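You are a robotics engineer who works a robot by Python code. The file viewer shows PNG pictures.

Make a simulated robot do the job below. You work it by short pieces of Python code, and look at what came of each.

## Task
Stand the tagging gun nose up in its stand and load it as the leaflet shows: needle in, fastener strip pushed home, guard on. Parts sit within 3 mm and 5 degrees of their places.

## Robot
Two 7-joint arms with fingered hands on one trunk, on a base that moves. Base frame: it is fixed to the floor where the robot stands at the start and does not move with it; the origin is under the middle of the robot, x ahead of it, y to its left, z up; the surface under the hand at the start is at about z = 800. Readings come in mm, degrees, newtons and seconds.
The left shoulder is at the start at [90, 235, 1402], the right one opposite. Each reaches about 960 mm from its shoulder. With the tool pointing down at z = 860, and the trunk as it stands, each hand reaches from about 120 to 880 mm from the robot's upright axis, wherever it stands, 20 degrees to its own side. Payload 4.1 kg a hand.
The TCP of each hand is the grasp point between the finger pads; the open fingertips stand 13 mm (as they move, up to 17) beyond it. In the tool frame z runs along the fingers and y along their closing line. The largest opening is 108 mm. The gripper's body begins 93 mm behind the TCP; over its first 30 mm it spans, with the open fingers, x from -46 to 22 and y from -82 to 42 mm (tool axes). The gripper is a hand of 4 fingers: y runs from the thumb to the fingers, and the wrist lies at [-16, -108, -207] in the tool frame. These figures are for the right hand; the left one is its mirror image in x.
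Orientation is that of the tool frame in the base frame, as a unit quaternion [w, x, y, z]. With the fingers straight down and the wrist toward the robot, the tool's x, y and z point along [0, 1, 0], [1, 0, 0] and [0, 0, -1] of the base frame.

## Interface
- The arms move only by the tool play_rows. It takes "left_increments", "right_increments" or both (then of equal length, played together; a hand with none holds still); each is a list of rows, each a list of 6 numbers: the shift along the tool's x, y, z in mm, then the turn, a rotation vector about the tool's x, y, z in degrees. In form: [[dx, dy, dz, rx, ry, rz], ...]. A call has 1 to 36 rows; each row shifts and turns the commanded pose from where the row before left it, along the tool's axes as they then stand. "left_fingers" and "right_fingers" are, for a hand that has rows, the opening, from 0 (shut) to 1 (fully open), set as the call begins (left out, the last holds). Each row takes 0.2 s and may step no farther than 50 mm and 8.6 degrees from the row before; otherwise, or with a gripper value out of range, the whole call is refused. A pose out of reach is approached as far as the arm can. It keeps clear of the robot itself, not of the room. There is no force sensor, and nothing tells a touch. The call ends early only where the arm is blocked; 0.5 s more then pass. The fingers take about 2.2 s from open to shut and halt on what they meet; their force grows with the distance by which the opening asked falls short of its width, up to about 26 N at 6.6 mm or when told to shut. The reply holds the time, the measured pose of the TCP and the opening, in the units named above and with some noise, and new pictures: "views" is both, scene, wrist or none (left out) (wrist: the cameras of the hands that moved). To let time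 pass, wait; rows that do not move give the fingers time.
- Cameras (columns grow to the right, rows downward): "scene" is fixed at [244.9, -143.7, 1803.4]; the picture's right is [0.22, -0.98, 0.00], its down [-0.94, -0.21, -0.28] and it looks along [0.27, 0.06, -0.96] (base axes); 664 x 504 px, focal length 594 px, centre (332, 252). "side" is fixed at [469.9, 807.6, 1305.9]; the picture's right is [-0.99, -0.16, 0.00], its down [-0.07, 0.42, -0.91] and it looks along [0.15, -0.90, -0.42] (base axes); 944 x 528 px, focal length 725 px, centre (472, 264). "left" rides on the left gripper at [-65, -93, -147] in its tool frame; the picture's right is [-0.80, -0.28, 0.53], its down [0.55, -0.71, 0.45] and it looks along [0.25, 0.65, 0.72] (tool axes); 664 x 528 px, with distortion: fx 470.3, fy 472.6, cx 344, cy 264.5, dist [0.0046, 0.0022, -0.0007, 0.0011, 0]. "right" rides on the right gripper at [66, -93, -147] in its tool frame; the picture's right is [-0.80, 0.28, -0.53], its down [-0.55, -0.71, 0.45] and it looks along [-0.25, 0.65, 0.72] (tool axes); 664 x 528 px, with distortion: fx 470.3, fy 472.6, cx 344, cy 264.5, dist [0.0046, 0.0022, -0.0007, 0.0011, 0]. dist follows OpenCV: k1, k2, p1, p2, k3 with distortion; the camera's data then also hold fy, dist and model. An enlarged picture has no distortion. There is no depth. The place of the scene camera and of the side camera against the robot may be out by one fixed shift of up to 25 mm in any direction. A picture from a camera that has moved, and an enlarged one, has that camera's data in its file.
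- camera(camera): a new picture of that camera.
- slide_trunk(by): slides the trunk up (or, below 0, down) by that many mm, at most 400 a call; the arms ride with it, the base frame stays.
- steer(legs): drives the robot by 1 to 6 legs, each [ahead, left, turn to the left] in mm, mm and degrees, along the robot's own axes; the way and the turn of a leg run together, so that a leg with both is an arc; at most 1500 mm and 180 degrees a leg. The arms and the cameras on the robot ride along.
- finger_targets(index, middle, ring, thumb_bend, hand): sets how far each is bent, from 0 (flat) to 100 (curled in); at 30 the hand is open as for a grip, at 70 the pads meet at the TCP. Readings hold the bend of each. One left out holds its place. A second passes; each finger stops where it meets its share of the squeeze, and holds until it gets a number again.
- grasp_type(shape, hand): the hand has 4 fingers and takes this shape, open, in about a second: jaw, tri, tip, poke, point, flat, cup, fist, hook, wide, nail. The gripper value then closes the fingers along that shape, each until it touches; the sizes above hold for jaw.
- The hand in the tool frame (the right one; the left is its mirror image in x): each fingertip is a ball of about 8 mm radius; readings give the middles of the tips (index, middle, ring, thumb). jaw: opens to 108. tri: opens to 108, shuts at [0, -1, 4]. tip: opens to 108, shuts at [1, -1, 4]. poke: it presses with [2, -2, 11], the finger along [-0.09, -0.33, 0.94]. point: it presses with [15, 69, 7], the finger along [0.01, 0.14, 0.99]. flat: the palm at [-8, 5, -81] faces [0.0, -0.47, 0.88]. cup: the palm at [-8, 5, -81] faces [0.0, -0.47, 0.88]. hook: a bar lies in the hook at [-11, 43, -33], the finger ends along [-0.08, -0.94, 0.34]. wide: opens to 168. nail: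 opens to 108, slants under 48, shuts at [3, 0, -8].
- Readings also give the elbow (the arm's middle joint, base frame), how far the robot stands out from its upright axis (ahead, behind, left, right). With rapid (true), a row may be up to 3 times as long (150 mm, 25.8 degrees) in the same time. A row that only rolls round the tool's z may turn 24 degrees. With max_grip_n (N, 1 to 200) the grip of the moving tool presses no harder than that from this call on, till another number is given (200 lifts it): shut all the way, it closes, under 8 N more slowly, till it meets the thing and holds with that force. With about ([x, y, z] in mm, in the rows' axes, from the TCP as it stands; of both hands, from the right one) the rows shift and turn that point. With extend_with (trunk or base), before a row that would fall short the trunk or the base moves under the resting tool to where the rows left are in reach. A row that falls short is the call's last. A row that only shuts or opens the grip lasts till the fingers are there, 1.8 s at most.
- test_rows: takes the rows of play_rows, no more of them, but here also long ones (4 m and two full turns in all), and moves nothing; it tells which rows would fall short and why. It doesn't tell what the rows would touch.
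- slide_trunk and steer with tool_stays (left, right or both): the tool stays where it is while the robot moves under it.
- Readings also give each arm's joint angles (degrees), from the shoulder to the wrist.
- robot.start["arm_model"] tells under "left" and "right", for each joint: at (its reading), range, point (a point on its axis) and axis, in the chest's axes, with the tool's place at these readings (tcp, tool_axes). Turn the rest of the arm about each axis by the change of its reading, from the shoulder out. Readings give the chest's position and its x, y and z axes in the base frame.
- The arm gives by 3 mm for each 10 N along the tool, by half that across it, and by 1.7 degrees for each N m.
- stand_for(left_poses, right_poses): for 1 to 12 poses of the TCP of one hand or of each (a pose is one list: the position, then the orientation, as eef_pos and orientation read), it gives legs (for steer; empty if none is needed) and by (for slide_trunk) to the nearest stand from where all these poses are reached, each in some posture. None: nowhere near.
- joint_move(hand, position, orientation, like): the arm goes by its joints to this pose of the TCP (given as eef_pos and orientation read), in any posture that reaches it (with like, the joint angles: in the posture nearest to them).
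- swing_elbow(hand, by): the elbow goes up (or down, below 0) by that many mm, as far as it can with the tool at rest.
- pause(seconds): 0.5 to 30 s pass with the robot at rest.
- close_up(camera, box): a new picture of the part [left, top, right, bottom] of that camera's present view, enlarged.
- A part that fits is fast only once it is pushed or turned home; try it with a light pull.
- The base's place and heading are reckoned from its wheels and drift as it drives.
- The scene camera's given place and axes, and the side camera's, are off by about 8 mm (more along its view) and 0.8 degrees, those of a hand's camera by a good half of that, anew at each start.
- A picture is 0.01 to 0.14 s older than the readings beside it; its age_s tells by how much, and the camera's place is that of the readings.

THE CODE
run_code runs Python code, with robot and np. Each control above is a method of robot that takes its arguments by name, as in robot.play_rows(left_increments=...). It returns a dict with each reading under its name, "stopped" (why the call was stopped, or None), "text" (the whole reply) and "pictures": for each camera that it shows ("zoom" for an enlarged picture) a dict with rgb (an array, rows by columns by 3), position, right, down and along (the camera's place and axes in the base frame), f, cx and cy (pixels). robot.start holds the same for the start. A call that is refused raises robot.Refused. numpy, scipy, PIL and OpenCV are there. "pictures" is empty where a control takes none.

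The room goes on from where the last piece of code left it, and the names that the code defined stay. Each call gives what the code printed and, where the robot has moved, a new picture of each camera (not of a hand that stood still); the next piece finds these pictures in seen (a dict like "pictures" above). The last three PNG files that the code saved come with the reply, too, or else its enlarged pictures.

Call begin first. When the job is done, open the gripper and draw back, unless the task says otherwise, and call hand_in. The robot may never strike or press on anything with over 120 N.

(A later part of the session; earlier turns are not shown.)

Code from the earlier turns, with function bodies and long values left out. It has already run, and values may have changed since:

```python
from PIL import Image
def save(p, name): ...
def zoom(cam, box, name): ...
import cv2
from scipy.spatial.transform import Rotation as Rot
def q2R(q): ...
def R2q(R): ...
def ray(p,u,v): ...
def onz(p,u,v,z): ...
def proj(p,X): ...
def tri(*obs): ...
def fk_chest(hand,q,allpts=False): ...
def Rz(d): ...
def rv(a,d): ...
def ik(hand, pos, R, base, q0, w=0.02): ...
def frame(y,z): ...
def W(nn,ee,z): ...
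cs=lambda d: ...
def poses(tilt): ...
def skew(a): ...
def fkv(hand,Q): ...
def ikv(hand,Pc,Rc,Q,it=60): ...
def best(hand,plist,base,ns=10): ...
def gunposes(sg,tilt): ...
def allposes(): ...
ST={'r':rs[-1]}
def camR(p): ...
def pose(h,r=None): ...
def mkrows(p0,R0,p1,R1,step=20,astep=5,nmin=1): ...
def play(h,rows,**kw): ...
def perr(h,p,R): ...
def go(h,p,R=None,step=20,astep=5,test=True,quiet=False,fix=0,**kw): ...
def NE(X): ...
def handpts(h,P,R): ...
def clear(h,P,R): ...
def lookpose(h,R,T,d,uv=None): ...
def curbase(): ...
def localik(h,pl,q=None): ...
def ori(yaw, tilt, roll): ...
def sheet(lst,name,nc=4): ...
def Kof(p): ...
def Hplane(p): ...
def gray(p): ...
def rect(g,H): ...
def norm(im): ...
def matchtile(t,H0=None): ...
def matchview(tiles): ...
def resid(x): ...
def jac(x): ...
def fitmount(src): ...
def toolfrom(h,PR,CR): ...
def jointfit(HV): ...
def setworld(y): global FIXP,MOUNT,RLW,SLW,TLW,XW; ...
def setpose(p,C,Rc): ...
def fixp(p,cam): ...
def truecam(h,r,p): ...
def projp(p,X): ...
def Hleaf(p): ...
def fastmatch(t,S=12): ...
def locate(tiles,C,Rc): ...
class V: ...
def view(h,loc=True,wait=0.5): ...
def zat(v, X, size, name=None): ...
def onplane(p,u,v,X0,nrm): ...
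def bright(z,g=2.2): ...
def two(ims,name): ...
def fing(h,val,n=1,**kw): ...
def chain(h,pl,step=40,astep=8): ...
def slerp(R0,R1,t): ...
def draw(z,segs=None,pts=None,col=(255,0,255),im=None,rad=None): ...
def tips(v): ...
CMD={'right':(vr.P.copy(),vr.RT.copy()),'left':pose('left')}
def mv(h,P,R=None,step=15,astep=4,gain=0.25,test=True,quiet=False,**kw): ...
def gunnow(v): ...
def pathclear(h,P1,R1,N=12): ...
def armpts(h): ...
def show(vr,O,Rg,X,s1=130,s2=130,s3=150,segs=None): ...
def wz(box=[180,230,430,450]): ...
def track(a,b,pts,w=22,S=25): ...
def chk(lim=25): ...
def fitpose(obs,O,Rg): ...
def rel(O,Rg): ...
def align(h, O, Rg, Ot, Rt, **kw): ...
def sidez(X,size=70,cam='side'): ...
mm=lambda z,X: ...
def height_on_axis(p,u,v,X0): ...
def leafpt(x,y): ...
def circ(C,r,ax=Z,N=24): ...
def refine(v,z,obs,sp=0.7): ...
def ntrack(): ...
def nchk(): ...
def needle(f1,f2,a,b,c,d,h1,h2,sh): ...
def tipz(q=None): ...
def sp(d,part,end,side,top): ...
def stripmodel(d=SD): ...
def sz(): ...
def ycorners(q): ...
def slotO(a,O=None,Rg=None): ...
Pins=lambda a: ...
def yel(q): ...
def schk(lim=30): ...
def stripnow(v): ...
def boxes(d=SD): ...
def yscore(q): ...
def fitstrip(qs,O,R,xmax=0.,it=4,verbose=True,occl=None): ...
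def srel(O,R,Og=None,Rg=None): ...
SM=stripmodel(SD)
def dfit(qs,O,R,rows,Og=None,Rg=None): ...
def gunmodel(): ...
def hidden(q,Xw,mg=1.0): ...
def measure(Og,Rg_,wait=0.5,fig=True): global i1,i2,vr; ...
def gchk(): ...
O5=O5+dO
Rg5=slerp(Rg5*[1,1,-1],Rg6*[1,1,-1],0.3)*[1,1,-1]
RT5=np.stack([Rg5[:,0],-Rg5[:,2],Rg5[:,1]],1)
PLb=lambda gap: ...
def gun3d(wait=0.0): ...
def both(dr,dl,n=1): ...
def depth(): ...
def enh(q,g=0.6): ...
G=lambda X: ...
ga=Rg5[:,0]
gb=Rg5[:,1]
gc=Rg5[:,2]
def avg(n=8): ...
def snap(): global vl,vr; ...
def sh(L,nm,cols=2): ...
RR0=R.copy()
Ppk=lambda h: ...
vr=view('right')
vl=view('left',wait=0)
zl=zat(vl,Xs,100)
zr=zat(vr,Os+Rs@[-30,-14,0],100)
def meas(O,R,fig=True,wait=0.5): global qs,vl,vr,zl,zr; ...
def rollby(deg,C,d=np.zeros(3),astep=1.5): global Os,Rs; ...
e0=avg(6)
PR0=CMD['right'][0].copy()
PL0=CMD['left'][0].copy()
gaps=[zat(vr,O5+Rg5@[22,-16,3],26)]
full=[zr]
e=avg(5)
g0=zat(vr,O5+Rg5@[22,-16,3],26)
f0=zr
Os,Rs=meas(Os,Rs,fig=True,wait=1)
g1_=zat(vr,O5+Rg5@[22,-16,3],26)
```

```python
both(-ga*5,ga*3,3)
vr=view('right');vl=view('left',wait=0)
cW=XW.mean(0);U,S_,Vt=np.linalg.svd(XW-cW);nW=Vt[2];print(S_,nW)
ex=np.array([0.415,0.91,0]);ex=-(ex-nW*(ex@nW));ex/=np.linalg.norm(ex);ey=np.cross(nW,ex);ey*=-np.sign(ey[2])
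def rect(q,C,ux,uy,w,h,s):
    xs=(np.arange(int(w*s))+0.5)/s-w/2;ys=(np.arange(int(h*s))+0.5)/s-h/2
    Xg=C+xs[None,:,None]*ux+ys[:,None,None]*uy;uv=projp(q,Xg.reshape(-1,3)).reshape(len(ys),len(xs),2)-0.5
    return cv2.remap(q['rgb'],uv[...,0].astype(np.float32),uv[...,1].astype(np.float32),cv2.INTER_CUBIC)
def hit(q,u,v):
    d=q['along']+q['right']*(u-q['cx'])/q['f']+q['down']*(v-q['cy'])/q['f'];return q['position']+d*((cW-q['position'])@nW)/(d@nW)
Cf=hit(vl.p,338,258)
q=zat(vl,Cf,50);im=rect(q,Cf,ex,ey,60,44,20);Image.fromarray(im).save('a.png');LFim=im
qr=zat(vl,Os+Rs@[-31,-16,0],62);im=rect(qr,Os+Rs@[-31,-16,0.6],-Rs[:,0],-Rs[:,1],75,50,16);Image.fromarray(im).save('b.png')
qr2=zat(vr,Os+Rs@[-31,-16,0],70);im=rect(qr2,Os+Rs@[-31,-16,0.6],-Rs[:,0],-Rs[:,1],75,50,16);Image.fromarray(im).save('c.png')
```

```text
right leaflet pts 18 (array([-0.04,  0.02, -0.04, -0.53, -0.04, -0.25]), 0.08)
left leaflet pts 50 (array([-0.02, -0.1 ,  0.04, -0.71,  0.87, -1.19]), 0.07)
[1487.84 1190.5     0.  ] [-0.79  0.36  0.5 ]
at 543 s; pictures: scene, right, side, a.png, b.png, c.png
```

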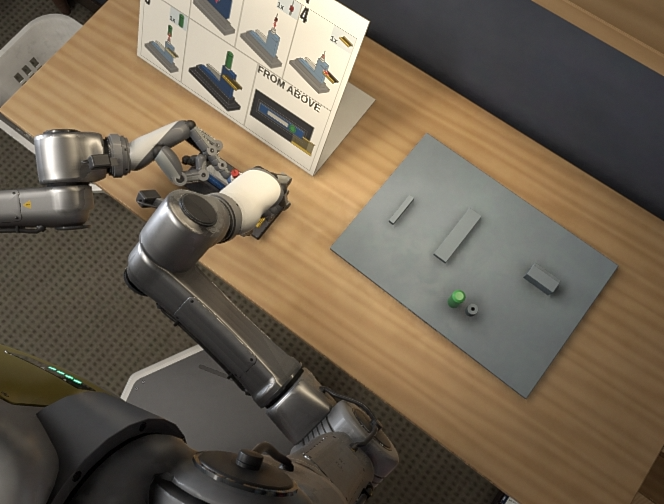

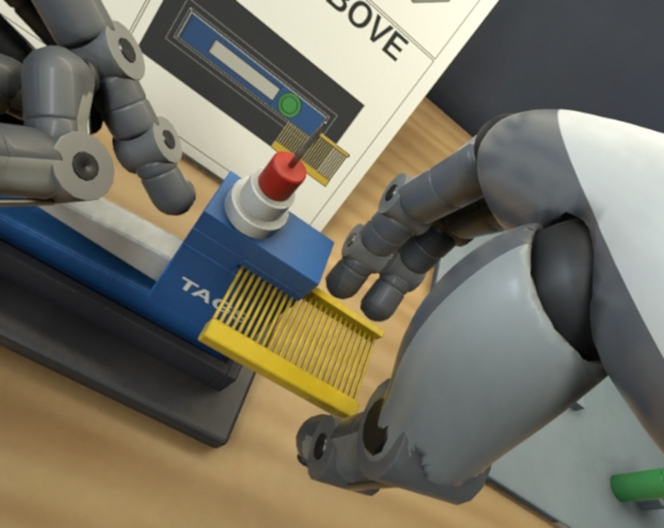

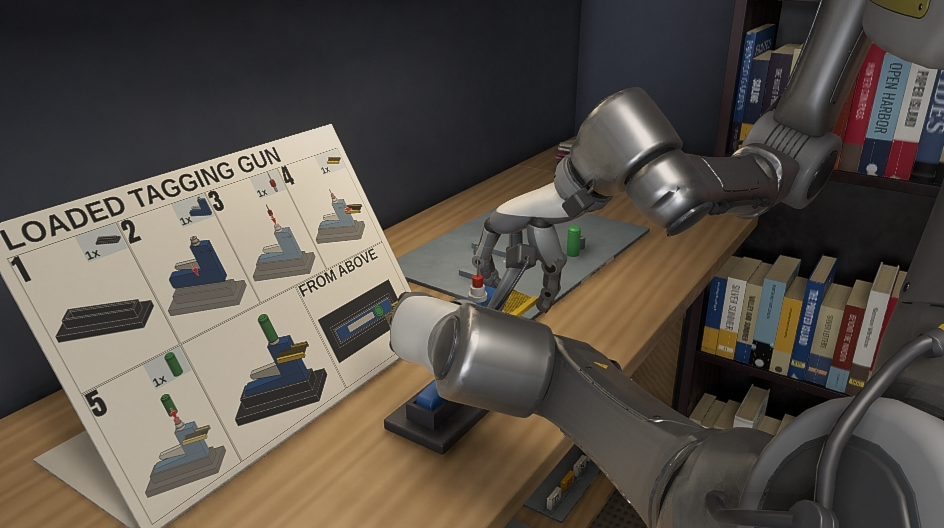

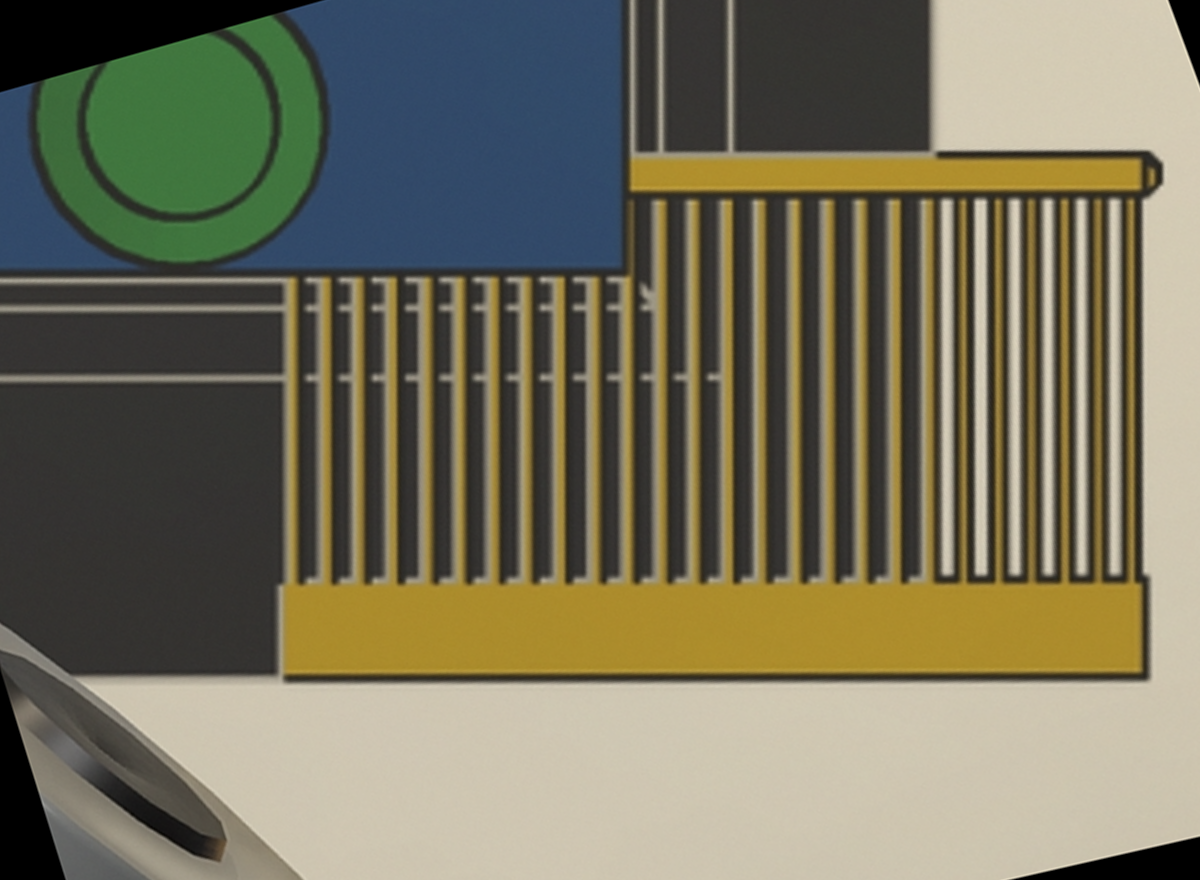

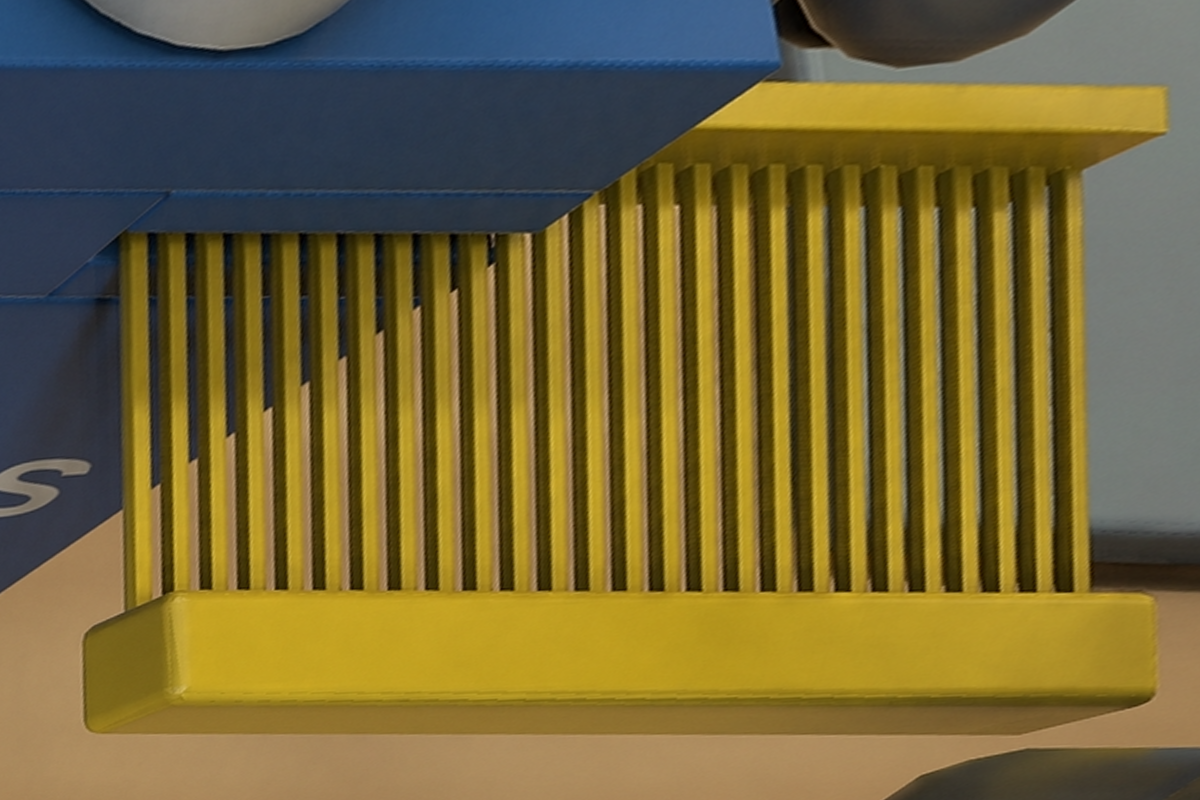

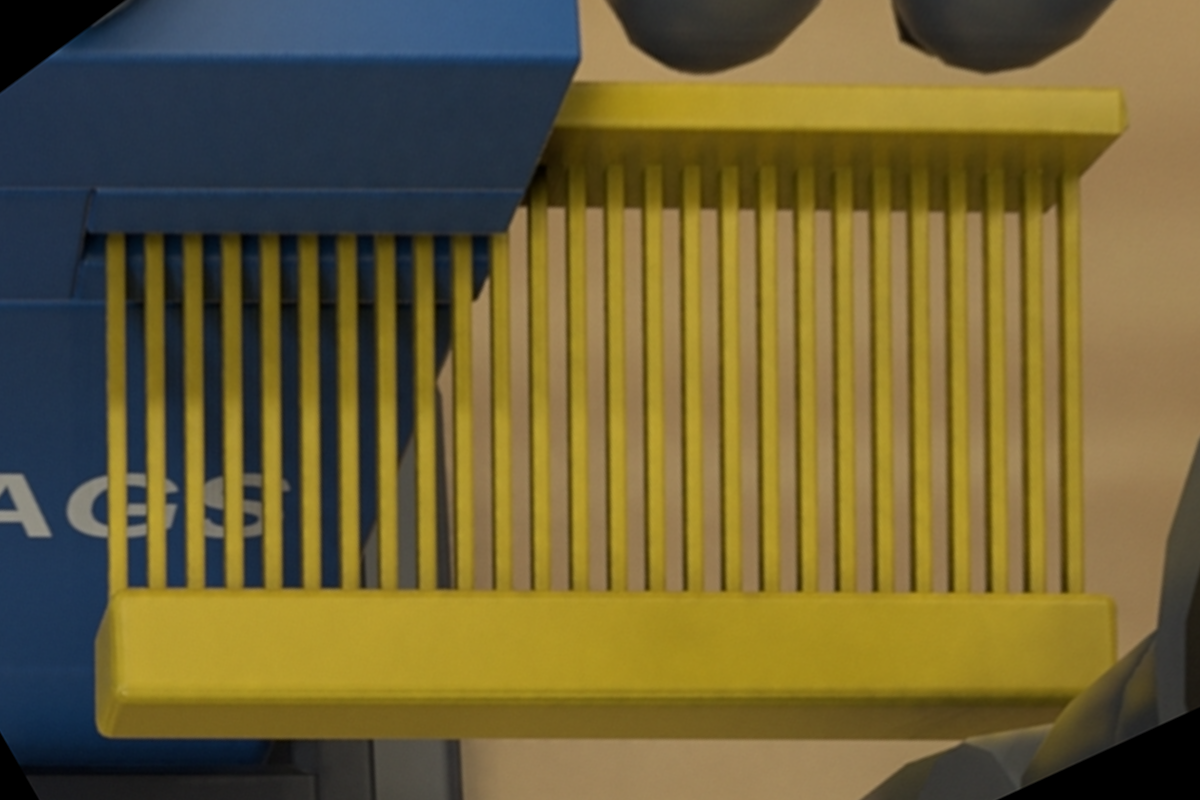

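```python
Os=slotO(24.5)+gb*0.3;Rs=Rot.from_rotvec(np.radians(-8.3)*ga+np.radians(0.7)*RT5[:,1]).as_matrix()@RT5
Os,Rs=meas(Os,Rs,fig=False,wait=0)
off=vr.P-CMD['right'][0];print('off',off@Rg5)
sg=np.sign(np.cross(gb,gc)@ga)   # turn about gb that carries +c toward +a
Rh=Rot.from_rotvec(np.radians(-8)*ga).as_matrix()@Rot.from_rotvec(np.radians(8)*sg*gb).as_matrix()@RR0
print(np.round(Rg5.T@Rh,3))
Ph=O5+Rg5@[-33,-15.6,9.3]
for nm,t in(('idx',[9.3,22,4.2]),('mid',[-9.5,16.5,4.4]),('th',[-2.3,-26,3.2])): print(nm,G(Ph+Rh@t))
mv('right',CMD['right'][0]-ga*14,gain=0,test=False)
mv('right',Ph-off-ga*9,Rh,gain=0,step=4,astep=3)
r=robot.finger_targets(middle=63,hand='right');ST['r']=r;print(r['right_bend'],r['right_fingertips'])
vr=view('right');print('true',G(vr.P),G(tips(vr)));vl=view('left',wait=0)
zl=zat(vl,Os+Rs@[-40,-14,0],100); zr=zat(vr,Os+Rs@[-45,-14,0],90)
for q,nm in((zl,'a.png'),(zr,'b.png')): Image.fromarray(draw(q,Os+SM@Rs.T,tips(vr)[[0,1,3]],rad=7.5)).save(nm)
```

```text
right leaflet pts 18 (array([-0.04,  0.02, -0.04, -0.52, -0.05, -0.25]), 0.08)
left leaflet pts 50 (array([-0.03, -0.1 ,  0.03, -0.71,  0.89, -1.21]), 0.07)
  strip fit n [45, 66] med 0.079
  nose along/out/up [24.18  0.08  0.66]  rot about e,n,z [-8.31  0.87  0.15]
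  gun px (-0.1, 1.4, 0.79) lean deg -0.01 tips [[-17.3, -18.8, -24.1], [-36.2, -18.5, -23.7], [-28.8, -18.8, 41.5]] w 48.6
off [ 0.41 -1.82  0.17]
[[ 0.98 -0.18 -0.03]
 [-0.    0.17 -0.98]
 [-0.18 -0.97 -0.17]]
idx [-27.8 -16.  -14.4]
mid [-45.4 -17.1  -5.7]
th [-30.8 -23.2  34.4]
right at [528.2  34.2 901.3] err [ 0.55 -0.48 -0.93] [ 0.28 -0.11  0.21] q [7, 15, -61, 113, -26, -98, 77] w 48.8
right at [525.9  33.7 902. ] err [-0.12  0.22 -0.16] [0.07 0.03 0.41] q [5, 12, -64, 109, -38, -99, 85] w 48.8
[52.0, 55.0, 95.0, 51.0] [[10.2, 32.0, 3.9], [-8.9, 27.7, 4.1], [-26.8, -7.7, -59.9], [-3.7, -33.2, 2.5]]
right leaflet pts 17 (array([ 0.  , -0.06,  0.01, -0.06,  0.14, -0.39]), 0.09)
true [-41.9 -14.8   9.4] [[-37.3 -13.2 -24. ]
 [-55.3 -15.3 -14.4]
 [-65.1  42.9  31.6]
 [-40.  -23.   41.9]]
left leaflet pts 50 (array([-0.03, -0.1 ,  0.03, -0.7 ,  0.89, -1.17]), 0.07)
at 546 s; pictures: scene, right, side, a.png, b.png
```

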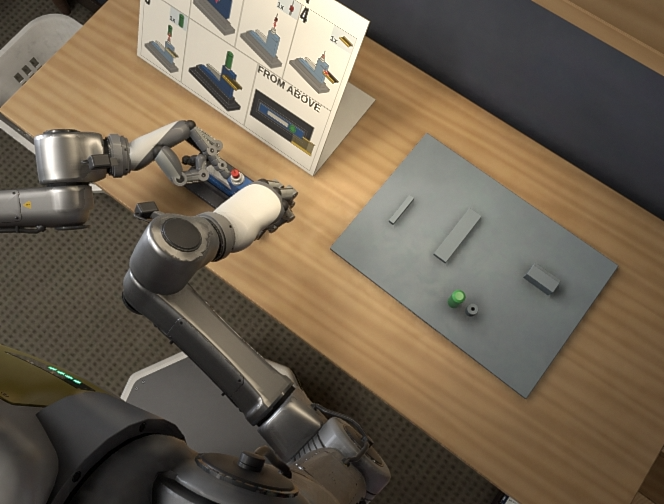

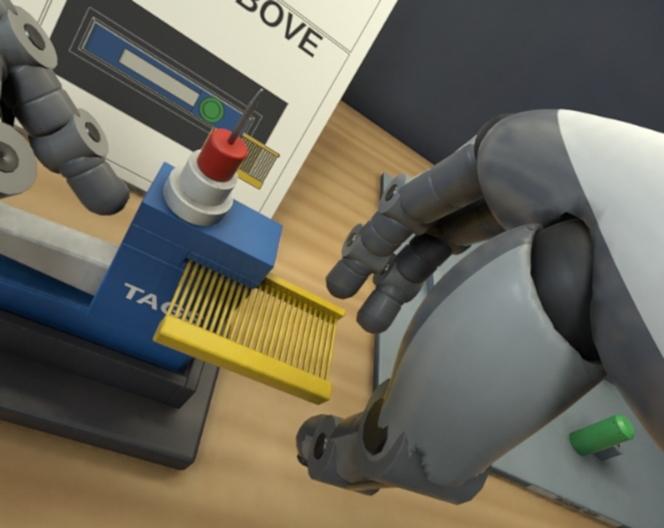

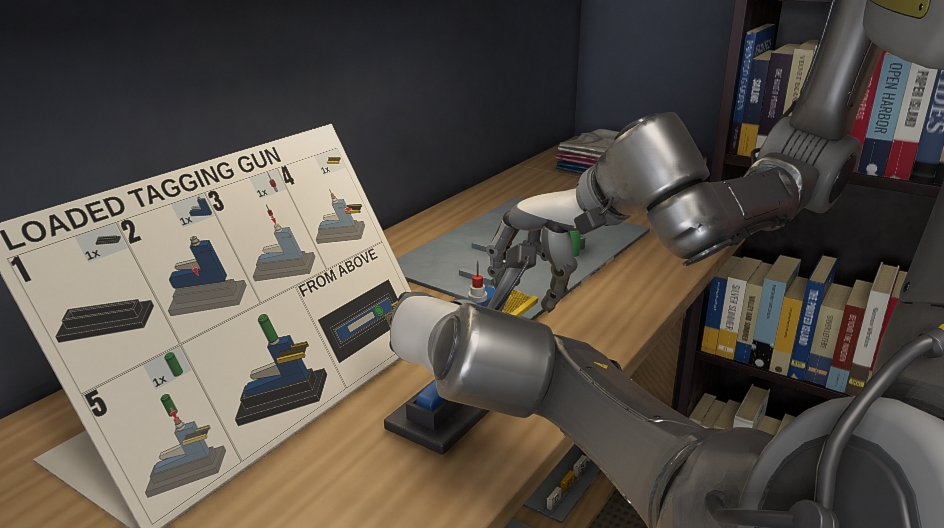

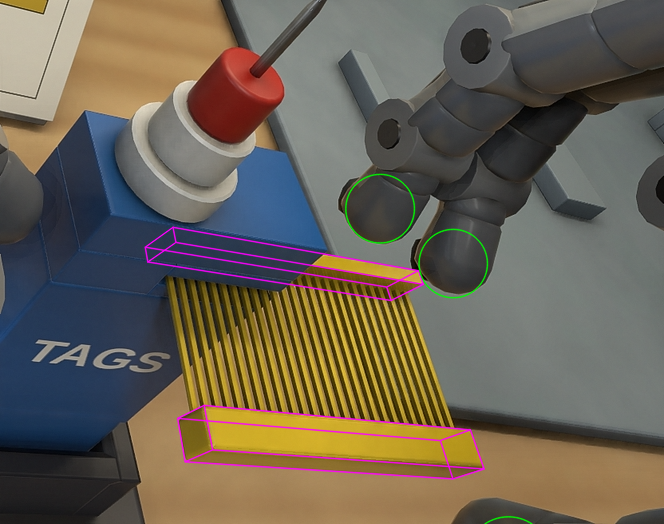

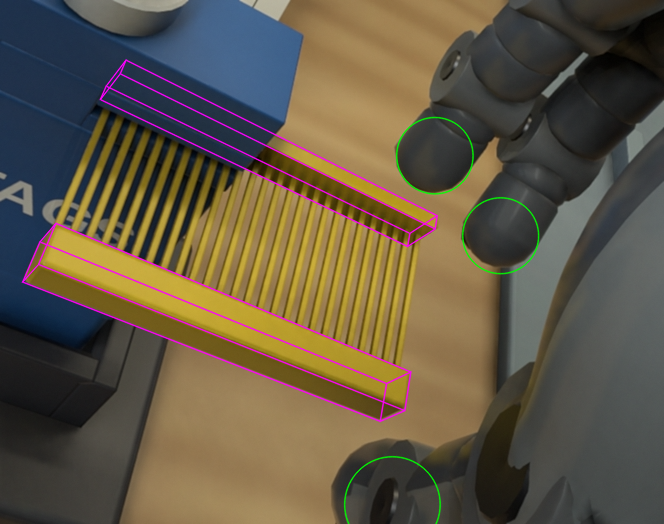

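```python
vr=view('right',wait=2.0);print(ST['r']['right_bend'],ST['r']['right_fingertips']);T=G(tips(vr));print(T)
d=np.array([-46.8-T[1][0],-1.0,0]);print(d)
both(Rg5@d,0*ga,3)
vr=view('right');print('true',G(vr.P),G(tips(vr)));vl=view('left',wait=0)
zl=zat(vl,Os+Rs@[-40,-14,0],100); zr=zat(vr,Os+Rs@[-55,-14,0],70)
for q,nm in((zl,'a.png'),(zr,'b.png')): Image.fromarray(draw(q,Os+SM@Rs.T,tips(vr)[[0,1,3]],rad=7.5)).save(nm)
```

```text
right leaflet pts 17 (array([ 0.  , -0.06, -0.  , -0.04,  0.18, -0.4 ]), 0.09)
[52.0, 63.0, 95.0, 53.0] [[10.2, 32.0, 3.9], [-9.5, 17.2, 3.9], [-26.8, -7.7, -59.9], [-3.5, -32.6, 2.2]]
[[-37.3 -13.2 -24. ]
 [-54.2 -15.7  -6.3]
 [-65.1  42.9  31.6]
 [-39.8 -22.6  41.3]]
[ 7.4 -1.   0. ]
right leaflet pts 16 (array([ 0.02,  0.  , -0.03, -0.85, -0.28, -0.51]), 0.1)
true [-34.2 -16.1   9.4] [[-29.6 -14.5 -24. ]
 [-46.5 -17.   -6.3]
 [-57.3  41.6  31.6]
 [-32.2 -23.9  41.3]]
left leaflet pts 50 (array([-0.03, -0.1 ,  0.03, -0.71,  0.87, -1.18]), 0.07)
at 550 s; pictures: scene, right, side, a.png, b.png
```

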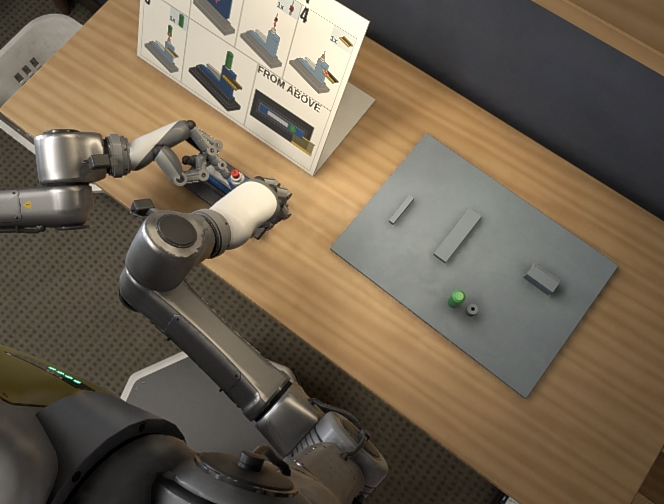

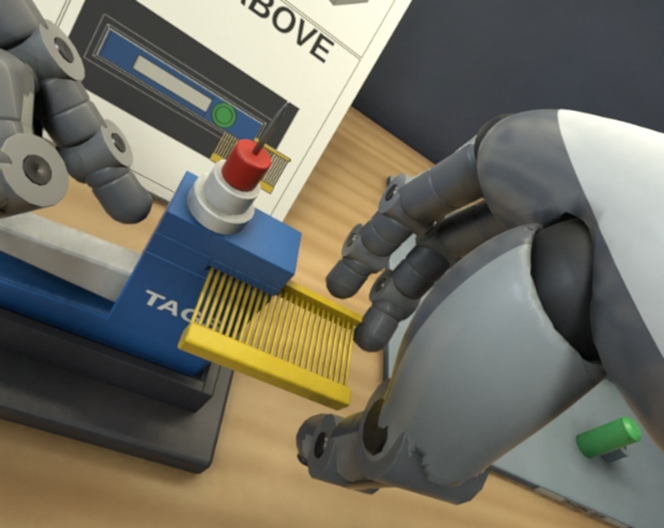

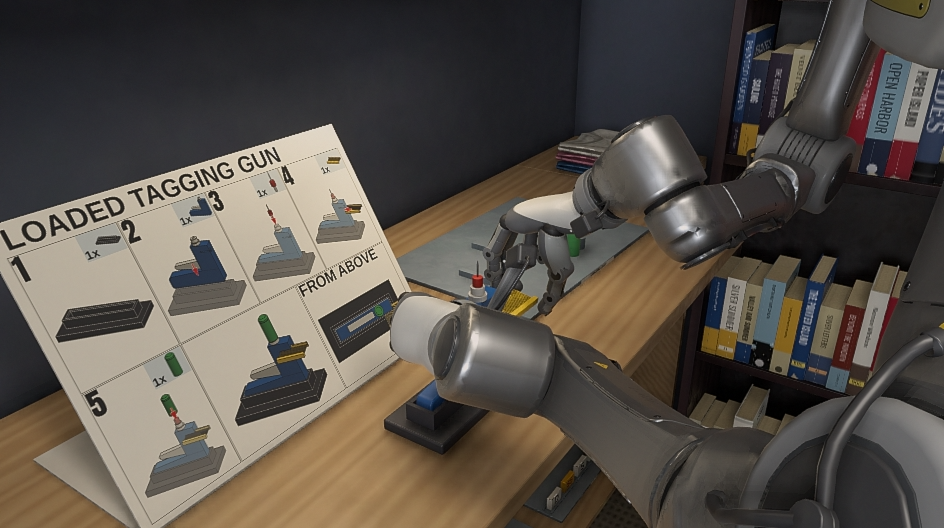

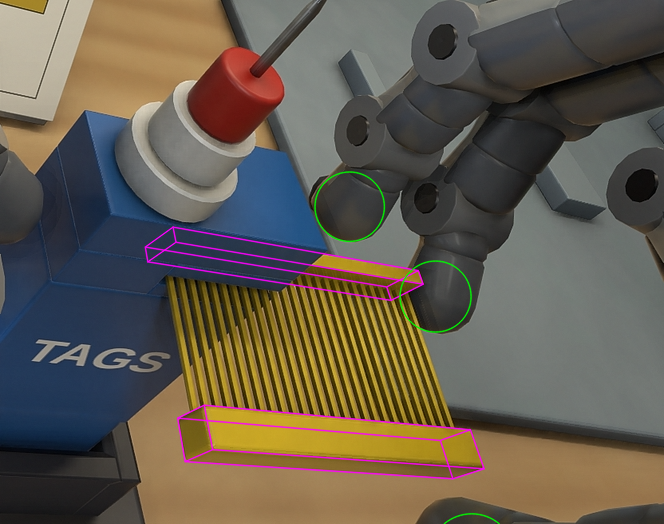

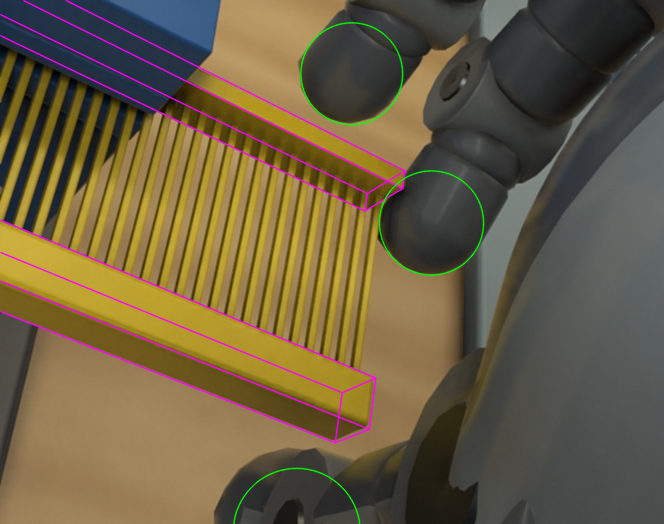

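```python
ST['r']=robot.play_rows(right_increments=[[0,0,0,0,0,0]],max_grip_n=7)
r=robot.finger_targets(index=68,thumb_bend=68,hand='right')
r=robot.pause(seconds=2.5);ST['r']=r;print(r['right_bend'],r['right_fingertips'])
Os,Rs=meas(Os,Rs,fig=True,wait=0)
```

```text
[53.0, 63.0, 95.0, 64.0] [[11.9, 27.6, 5.7], [-9.5, 17.2, 3.9], [-26.8, -7.7, -59.9], [-0.9, -20.7, 3.5]]
right leaflet pts 14 (array([ 0.  , -0.03, -0.01,  0.23, -0.57, -0.29]), 0.11)
left leaflet pts 50 (array([-0.03, -0.1 ,  0.04, -0.72,  0.91, -1.16]), 0.07)
  strip fit n [4, 4] med 0.005
  nose along/out/up [ 19.84   1.97 -23.02]  rot about e,n,z [  3.38 -17.98   1.38]
  gun px (-40.0, -14.0, 0.72) lean deg -2.4 tips [[-27.1, -16.5, -19.0], [-46.4, -16.4, -5.0], [-31.5, -22.5, 30.4]] w 35.3
at 554 s; pictures: scene, right, side, a.png, b.png
```

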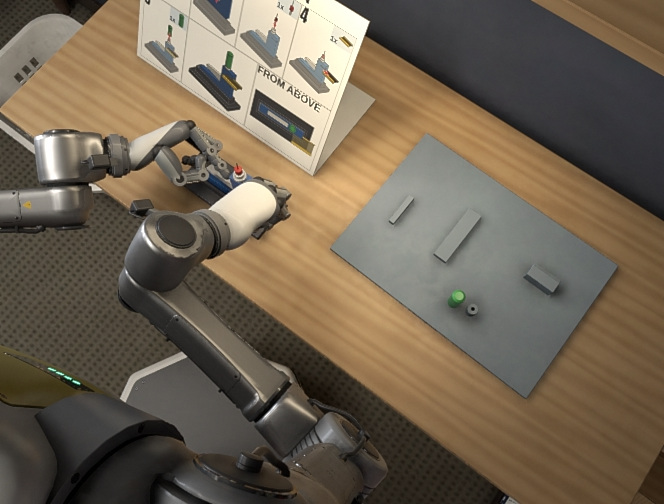

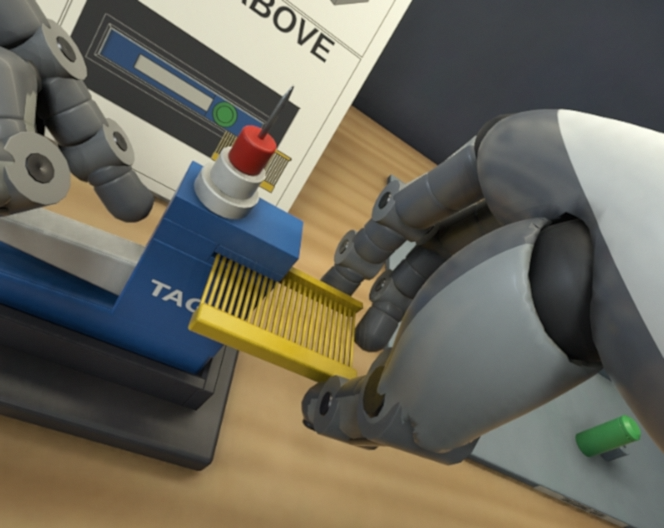

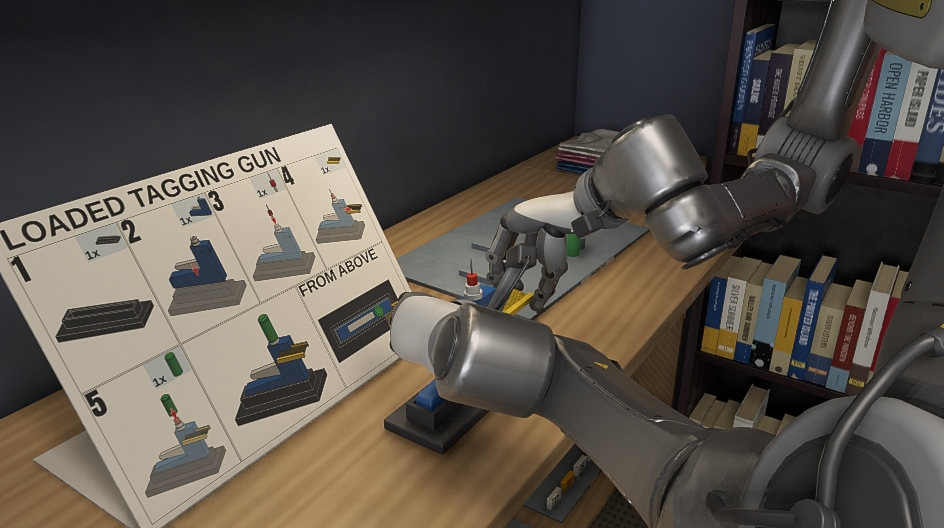

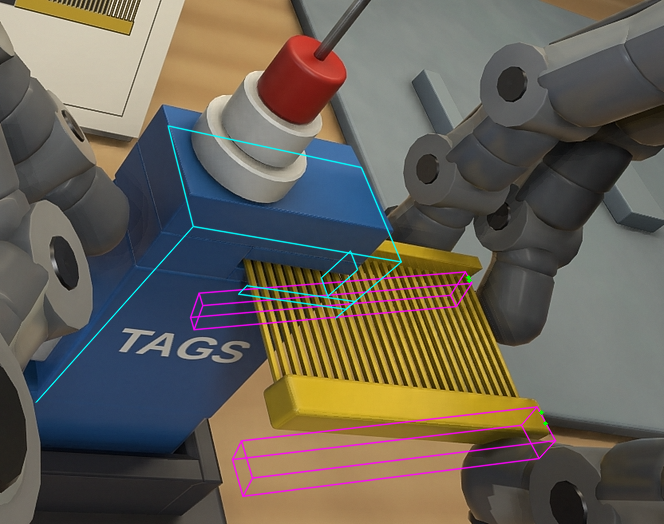

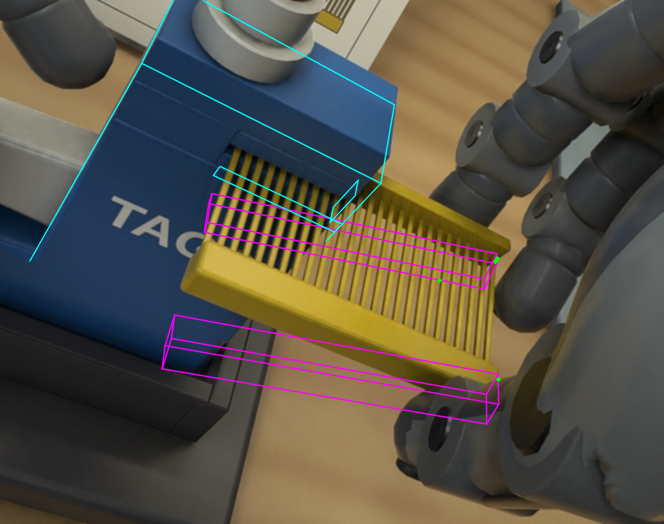

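```python
both(gc*4.6,0*ga,3)
r=robot.finger_targets(middle=58.5,hand='right')
r=robot.pause(seconds=1.5);ST['r']=r;print(r['right_bend'],r['right_fingertips'])
Os=slotO(24.5)+gb*0.3;Rs=Rot.from_rotvec(np.radians(-6)*ga+np.radians(0.7)*RT5[:,1]).as_matrix()@RT5
O_,R_=meas(Os,Rs,fig=True,wait=0)
```

```text
[52.0, 58.0, 95.0, 67.0] [[11.9, 30.0, 6.2], [-9.7, 24.2, 4.7], [-26.8, -7.7, -59.9], [-0.5, -17.9, 5.5]]
right leaflet pts 14 (array([-0.01,  0.03,  0.03, -0.68,  0.02, -0.47]), 0.09)
left leaflet pts 50 (array([-0.03, -0.1 ,  0.03, -0.71,  0.87, -1.17]), 0.07)
  strip fit n [41, 57] med 0.083
  nose along/out/up [24.07  4.62  1.38]  rot about e,n,z [-3.57  0.76  0.47]
  gun px (-40.0, -14.0, 0.86) lean deg -2.4 tips [[-28.0, -16.2, -18.2], [-48.2, -15.7, -8.6], [-32.0, -23.6, 30.5]] w 35.0
at 557 s; pictures: scene, right, side, a.png, b.png
```

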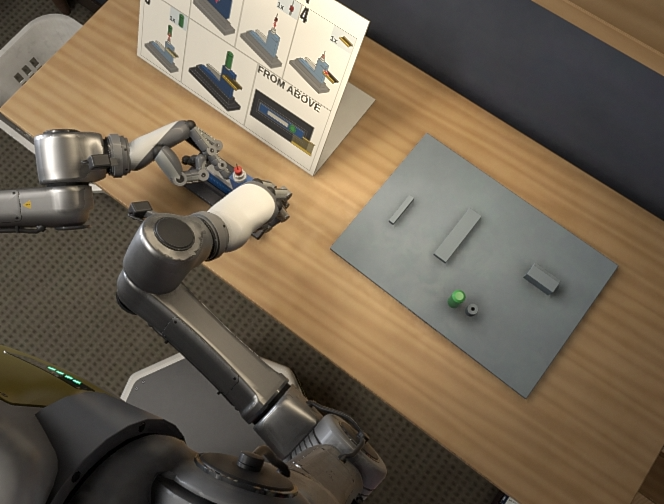

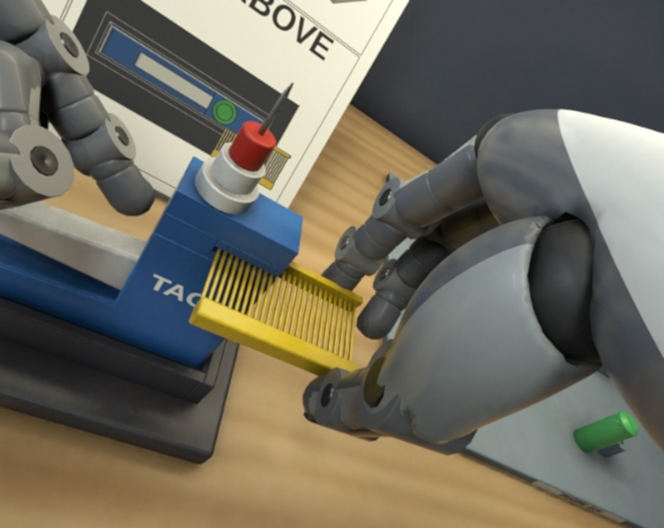

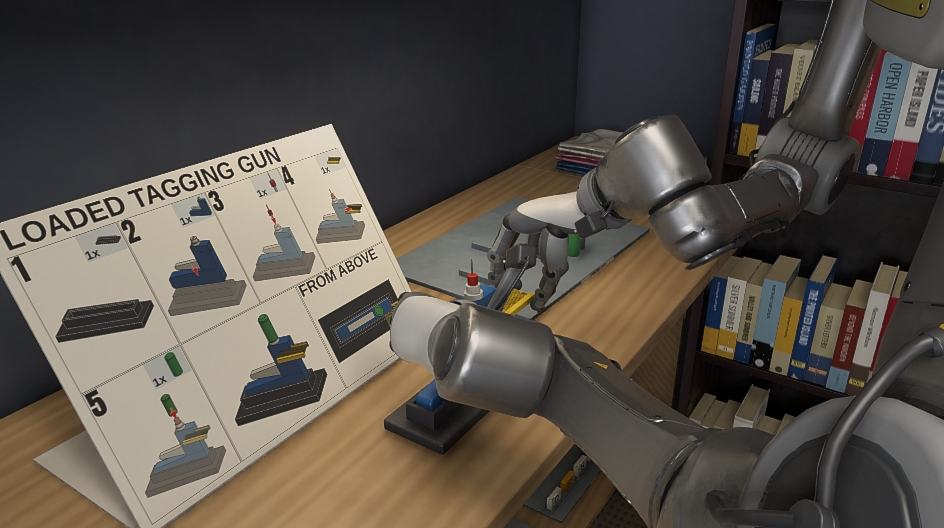

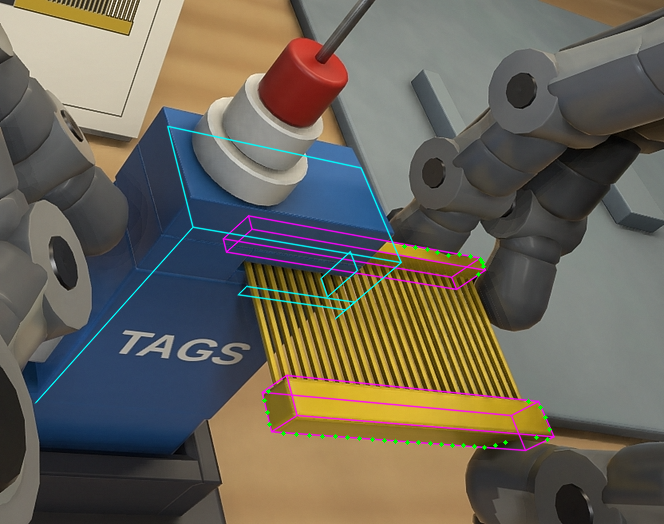

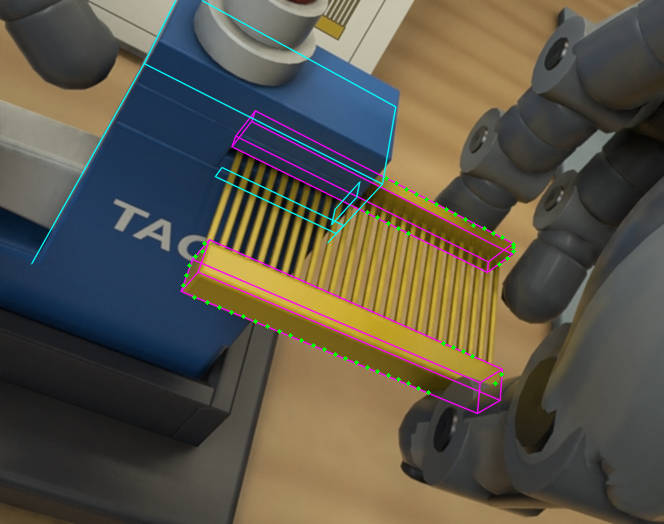

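```python
r=robot.finger_targets(thumb_bend=59,hand='right');print(r['right_bend'],r['right_fingertips'])
r=robot.finger_targets(index=66,hand='right')
r=robot.pause(seconds=1.5);ST['r']=r;print(r['right_bend'],r['right_fingertips'])
O_,R_=meas(Os,Rs,fig=True,wait=0)
```

```text
[52.0, 58.0, 95.0, 59.0] [[11.9, 30.0, 6.2], [-9.7, 24.2, 4.7], [-26.8, -7.7, -59.9], [-1.2, -25.2, 3.7]]
[55.0, 58.0, 95.0, 58.0] [[10.6, 25.6, 6.1], [-9.7, 24.2, 4.7], [-26.8, -7.7, -59.9], [-1.4, -23.9, 3.1]]
right leaflet pts 15 (array([ 0.02,  0.01,  0.01, -0.61,  0.07, -0.61]), 0.11)
left leaflet pts 50 (array([-0.02, -0.1 ,  0.03, -0.69,  0.88, -1.17]), 0.07)
  strip fit n [40, 56] med 0.091
  nose along/out/up [24.32 -0.7   0.68]  rot about e,n,z [-3.39  2.13  1.1 ]
  gun px (4.5, 2.1, 0.99) lean deg 0.27 tips [[-28.7, -17.0, -14.0], [-48.4, -15.8, -8.9], [-32.0, -22.4, 36.6]] w 36.3
at 561 s; pictures: scene, side, a.png, b.png
```

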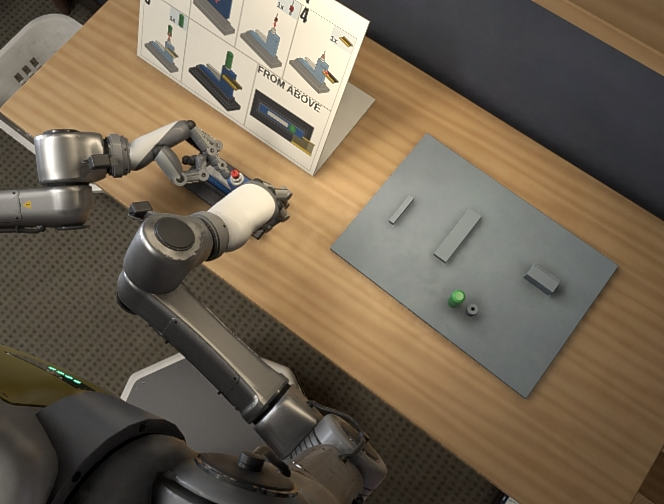

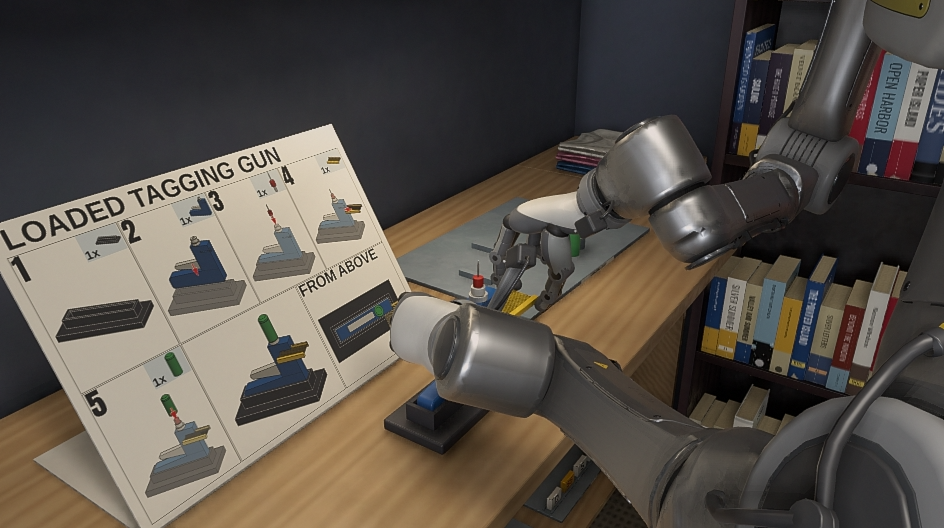

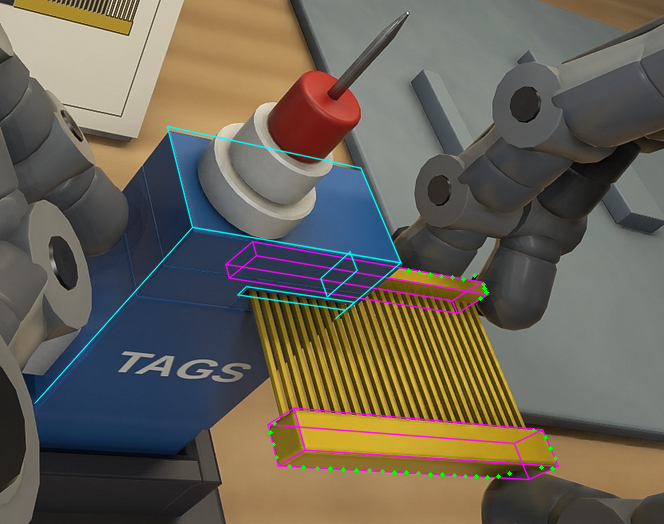

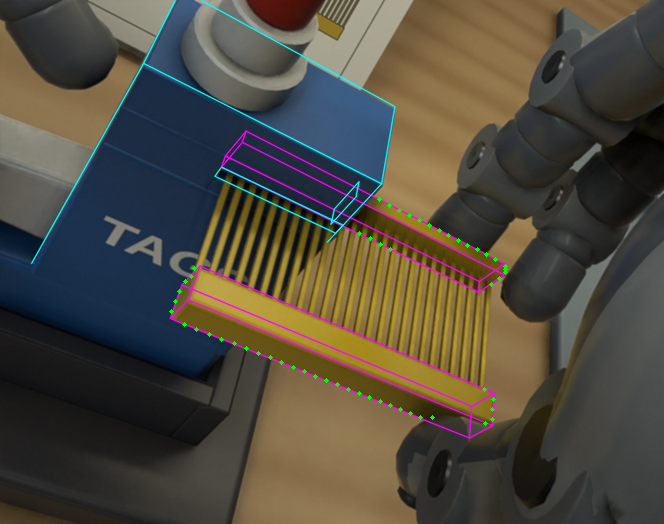

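```python
Os,Rs=O_,R_
r=robot.finger_targets(middle=61.5,hand='right');ST['r']=r
rollby(3.3,Os+Rs@[-52,0,0],gb*0.7-gc*0.3)
Os,Rs=meas(Os,Rs,fig=False,wait=1.0);tl=G(tips(vl)[0]);print('left tip',tl)
both(0*ga,Rg5@[54.2-tl[0],0,0],2)
e0=avg(6);PR0=CMD['right'][0].copy();PL0=CMD['left'][0].copy()
gaps=[];full=[]
for k in range(3):
    both(ga*1.6,-ga*1.0,2); e=avg(5); print(k,'give R',np.round(e[0]-e0[0],2),'L',np.round(e[1]-e0[1],2))
    Os,Rs=meas(Os,Rs,fig=False,wait=0);print('left tip',G(tips(vl)[0]))
    gaps.append(zat(vr,O5+Rg5@[22,-16,3],26));full.append(zr)
sh(gaps,'a.png');sh(full+[zl],'b.png')
```

```text
right at [525.1  41.9 902.6] err [-0.2  -0.03 -0.46] [-0.02 -0.14 -0.07] q [6, 11, -63, 109, -35, -101, 84] w 36.8
right leaflet pts 13 (array([-0.04,  0.01,  0.02, -0.03,  0.26, -0.18]), 0.07)
left leaflet pts 50 (array([-0.03, -0.1 ,  0.03, -0.73,  0.9 , -1.18]), 0.07)
  strip fit n [40, 55] med 0.088
  nose along/out/up [24.48 -0.21 -0.32]  rot about e,n,z [-1.4   0.43  0.58]
  gun px (4.1, 2.1, 0.99) lean deg 0.25 tips [[-28.6, -16.8, -14.4], [-47.7, -16.3, -5.0], [-32.2, -20.0, 36.1]] w 36.8
left tip [ 57.3 -15.1 -11. ]
  err R [-0.11 -0.36  0.17] L [ 1.18 -0.06 -0.63] tips [10.6, 25.6, 6.1] [-2.5, -5.3, 0.5]
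  err R [ 0.86  0.53 -0.85] L [ 2.01 -0.02 -0.6 ] tips [10.6, 25.6, 6.1] [-4.1, -8.8, -0.8]
0 give R [ 0.97  0.89 -1.02] L [0.83 0.04 0.03]
right leaflet pts 16 (array([-0.04, -0.04,  0.01, -0.46, -0.59, -0.54]), 0.08)
left leaflet pts 48 (array([-0.05, -0.07,  0.05,  0.68,  0.82, -0.61]), 0.07)
  strip fit n [40, 53] med 0.091
  nose along/out/up [24.31  0.63 -0.16]  rot about e,n,z [-1.21 -0.08  0.37]
  gun px (-0.4, 0.2, 0.99) lean deg -0.02 tips [[-27.0, -16.6, -14.6], [-45.4, -15.5, -5.6], [-30.0, -20.1, 36.2]] w 36.0
left tip [ 54.3 -11.1  -1.2]
  err R [-0.46  0.25 -0.54] L [ 2.3  -0.24 -0.21] tips [10.6, 25.6, 6.1] [-3.5, -5.8, -0.7]
1 give R [-0.35  0.61 -0.71] L [ 1.13 -0.18  0.42]
right leaflet pts 17 (array([-0.05,  0.02, -0.03, -0.35, -0.42, -0.3 ]), 0.08)
left leaflet pts 49 (array([-0.1 , -0.12,  0.01,  0.15,  0.86, -0.49]), 0.07)
  strip fit n [40, 55] med 0.082
  nose along/out/up [23.74 -0.31  0.31]  rot about e,n,z [-2.27  0.79  0.62]
  gun px (11.7, -1.6, 0.98) lean deg 0.7 tips [[-26.7, -16.7, -14.2], [-45.8, -15.7, -4.7], [-29.1, -19.2, 36.8]] w 36.2
left tip [ 54.  -12.3  -4. ]
  err R [-1.56 -0.47 -0.18] L [ 3.4  -0.22 -0.52] tips [10.6, 25.6, 6.1] [-3.5, -8.7, -0.1]
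2 give R [-1.46 -0.11 -0.36] L [ 2.22 -0.16  0.11]
right leaflet pts 17 (array([-0.02, -0.02, -0.04, -0.41, -0.09,  0.13]), 0.08)
left leaflet pts 49 (array([-0.15, -0.12,  0.04,  0.12,  0.94, -0.51]), 0.07)
  strip fit n [39, 59] med 0.07
  nose along/out/up [24.27 -0.64  0.28]  rot about e,n,z [-0.87  0.73  1.01]
  gun px (9.4, 0.6, 0.98) lean deg 0.56 tips [[-25.9, -16.6, -14.4], [-44.9, -15.6, -4.9], [-27.9, -19.2, 37.0]] w 35.8
left tip [ 53.3 -12.3  -1.4]
at 579 s; pictures: scene, right, left, side, a.png, b.png
```

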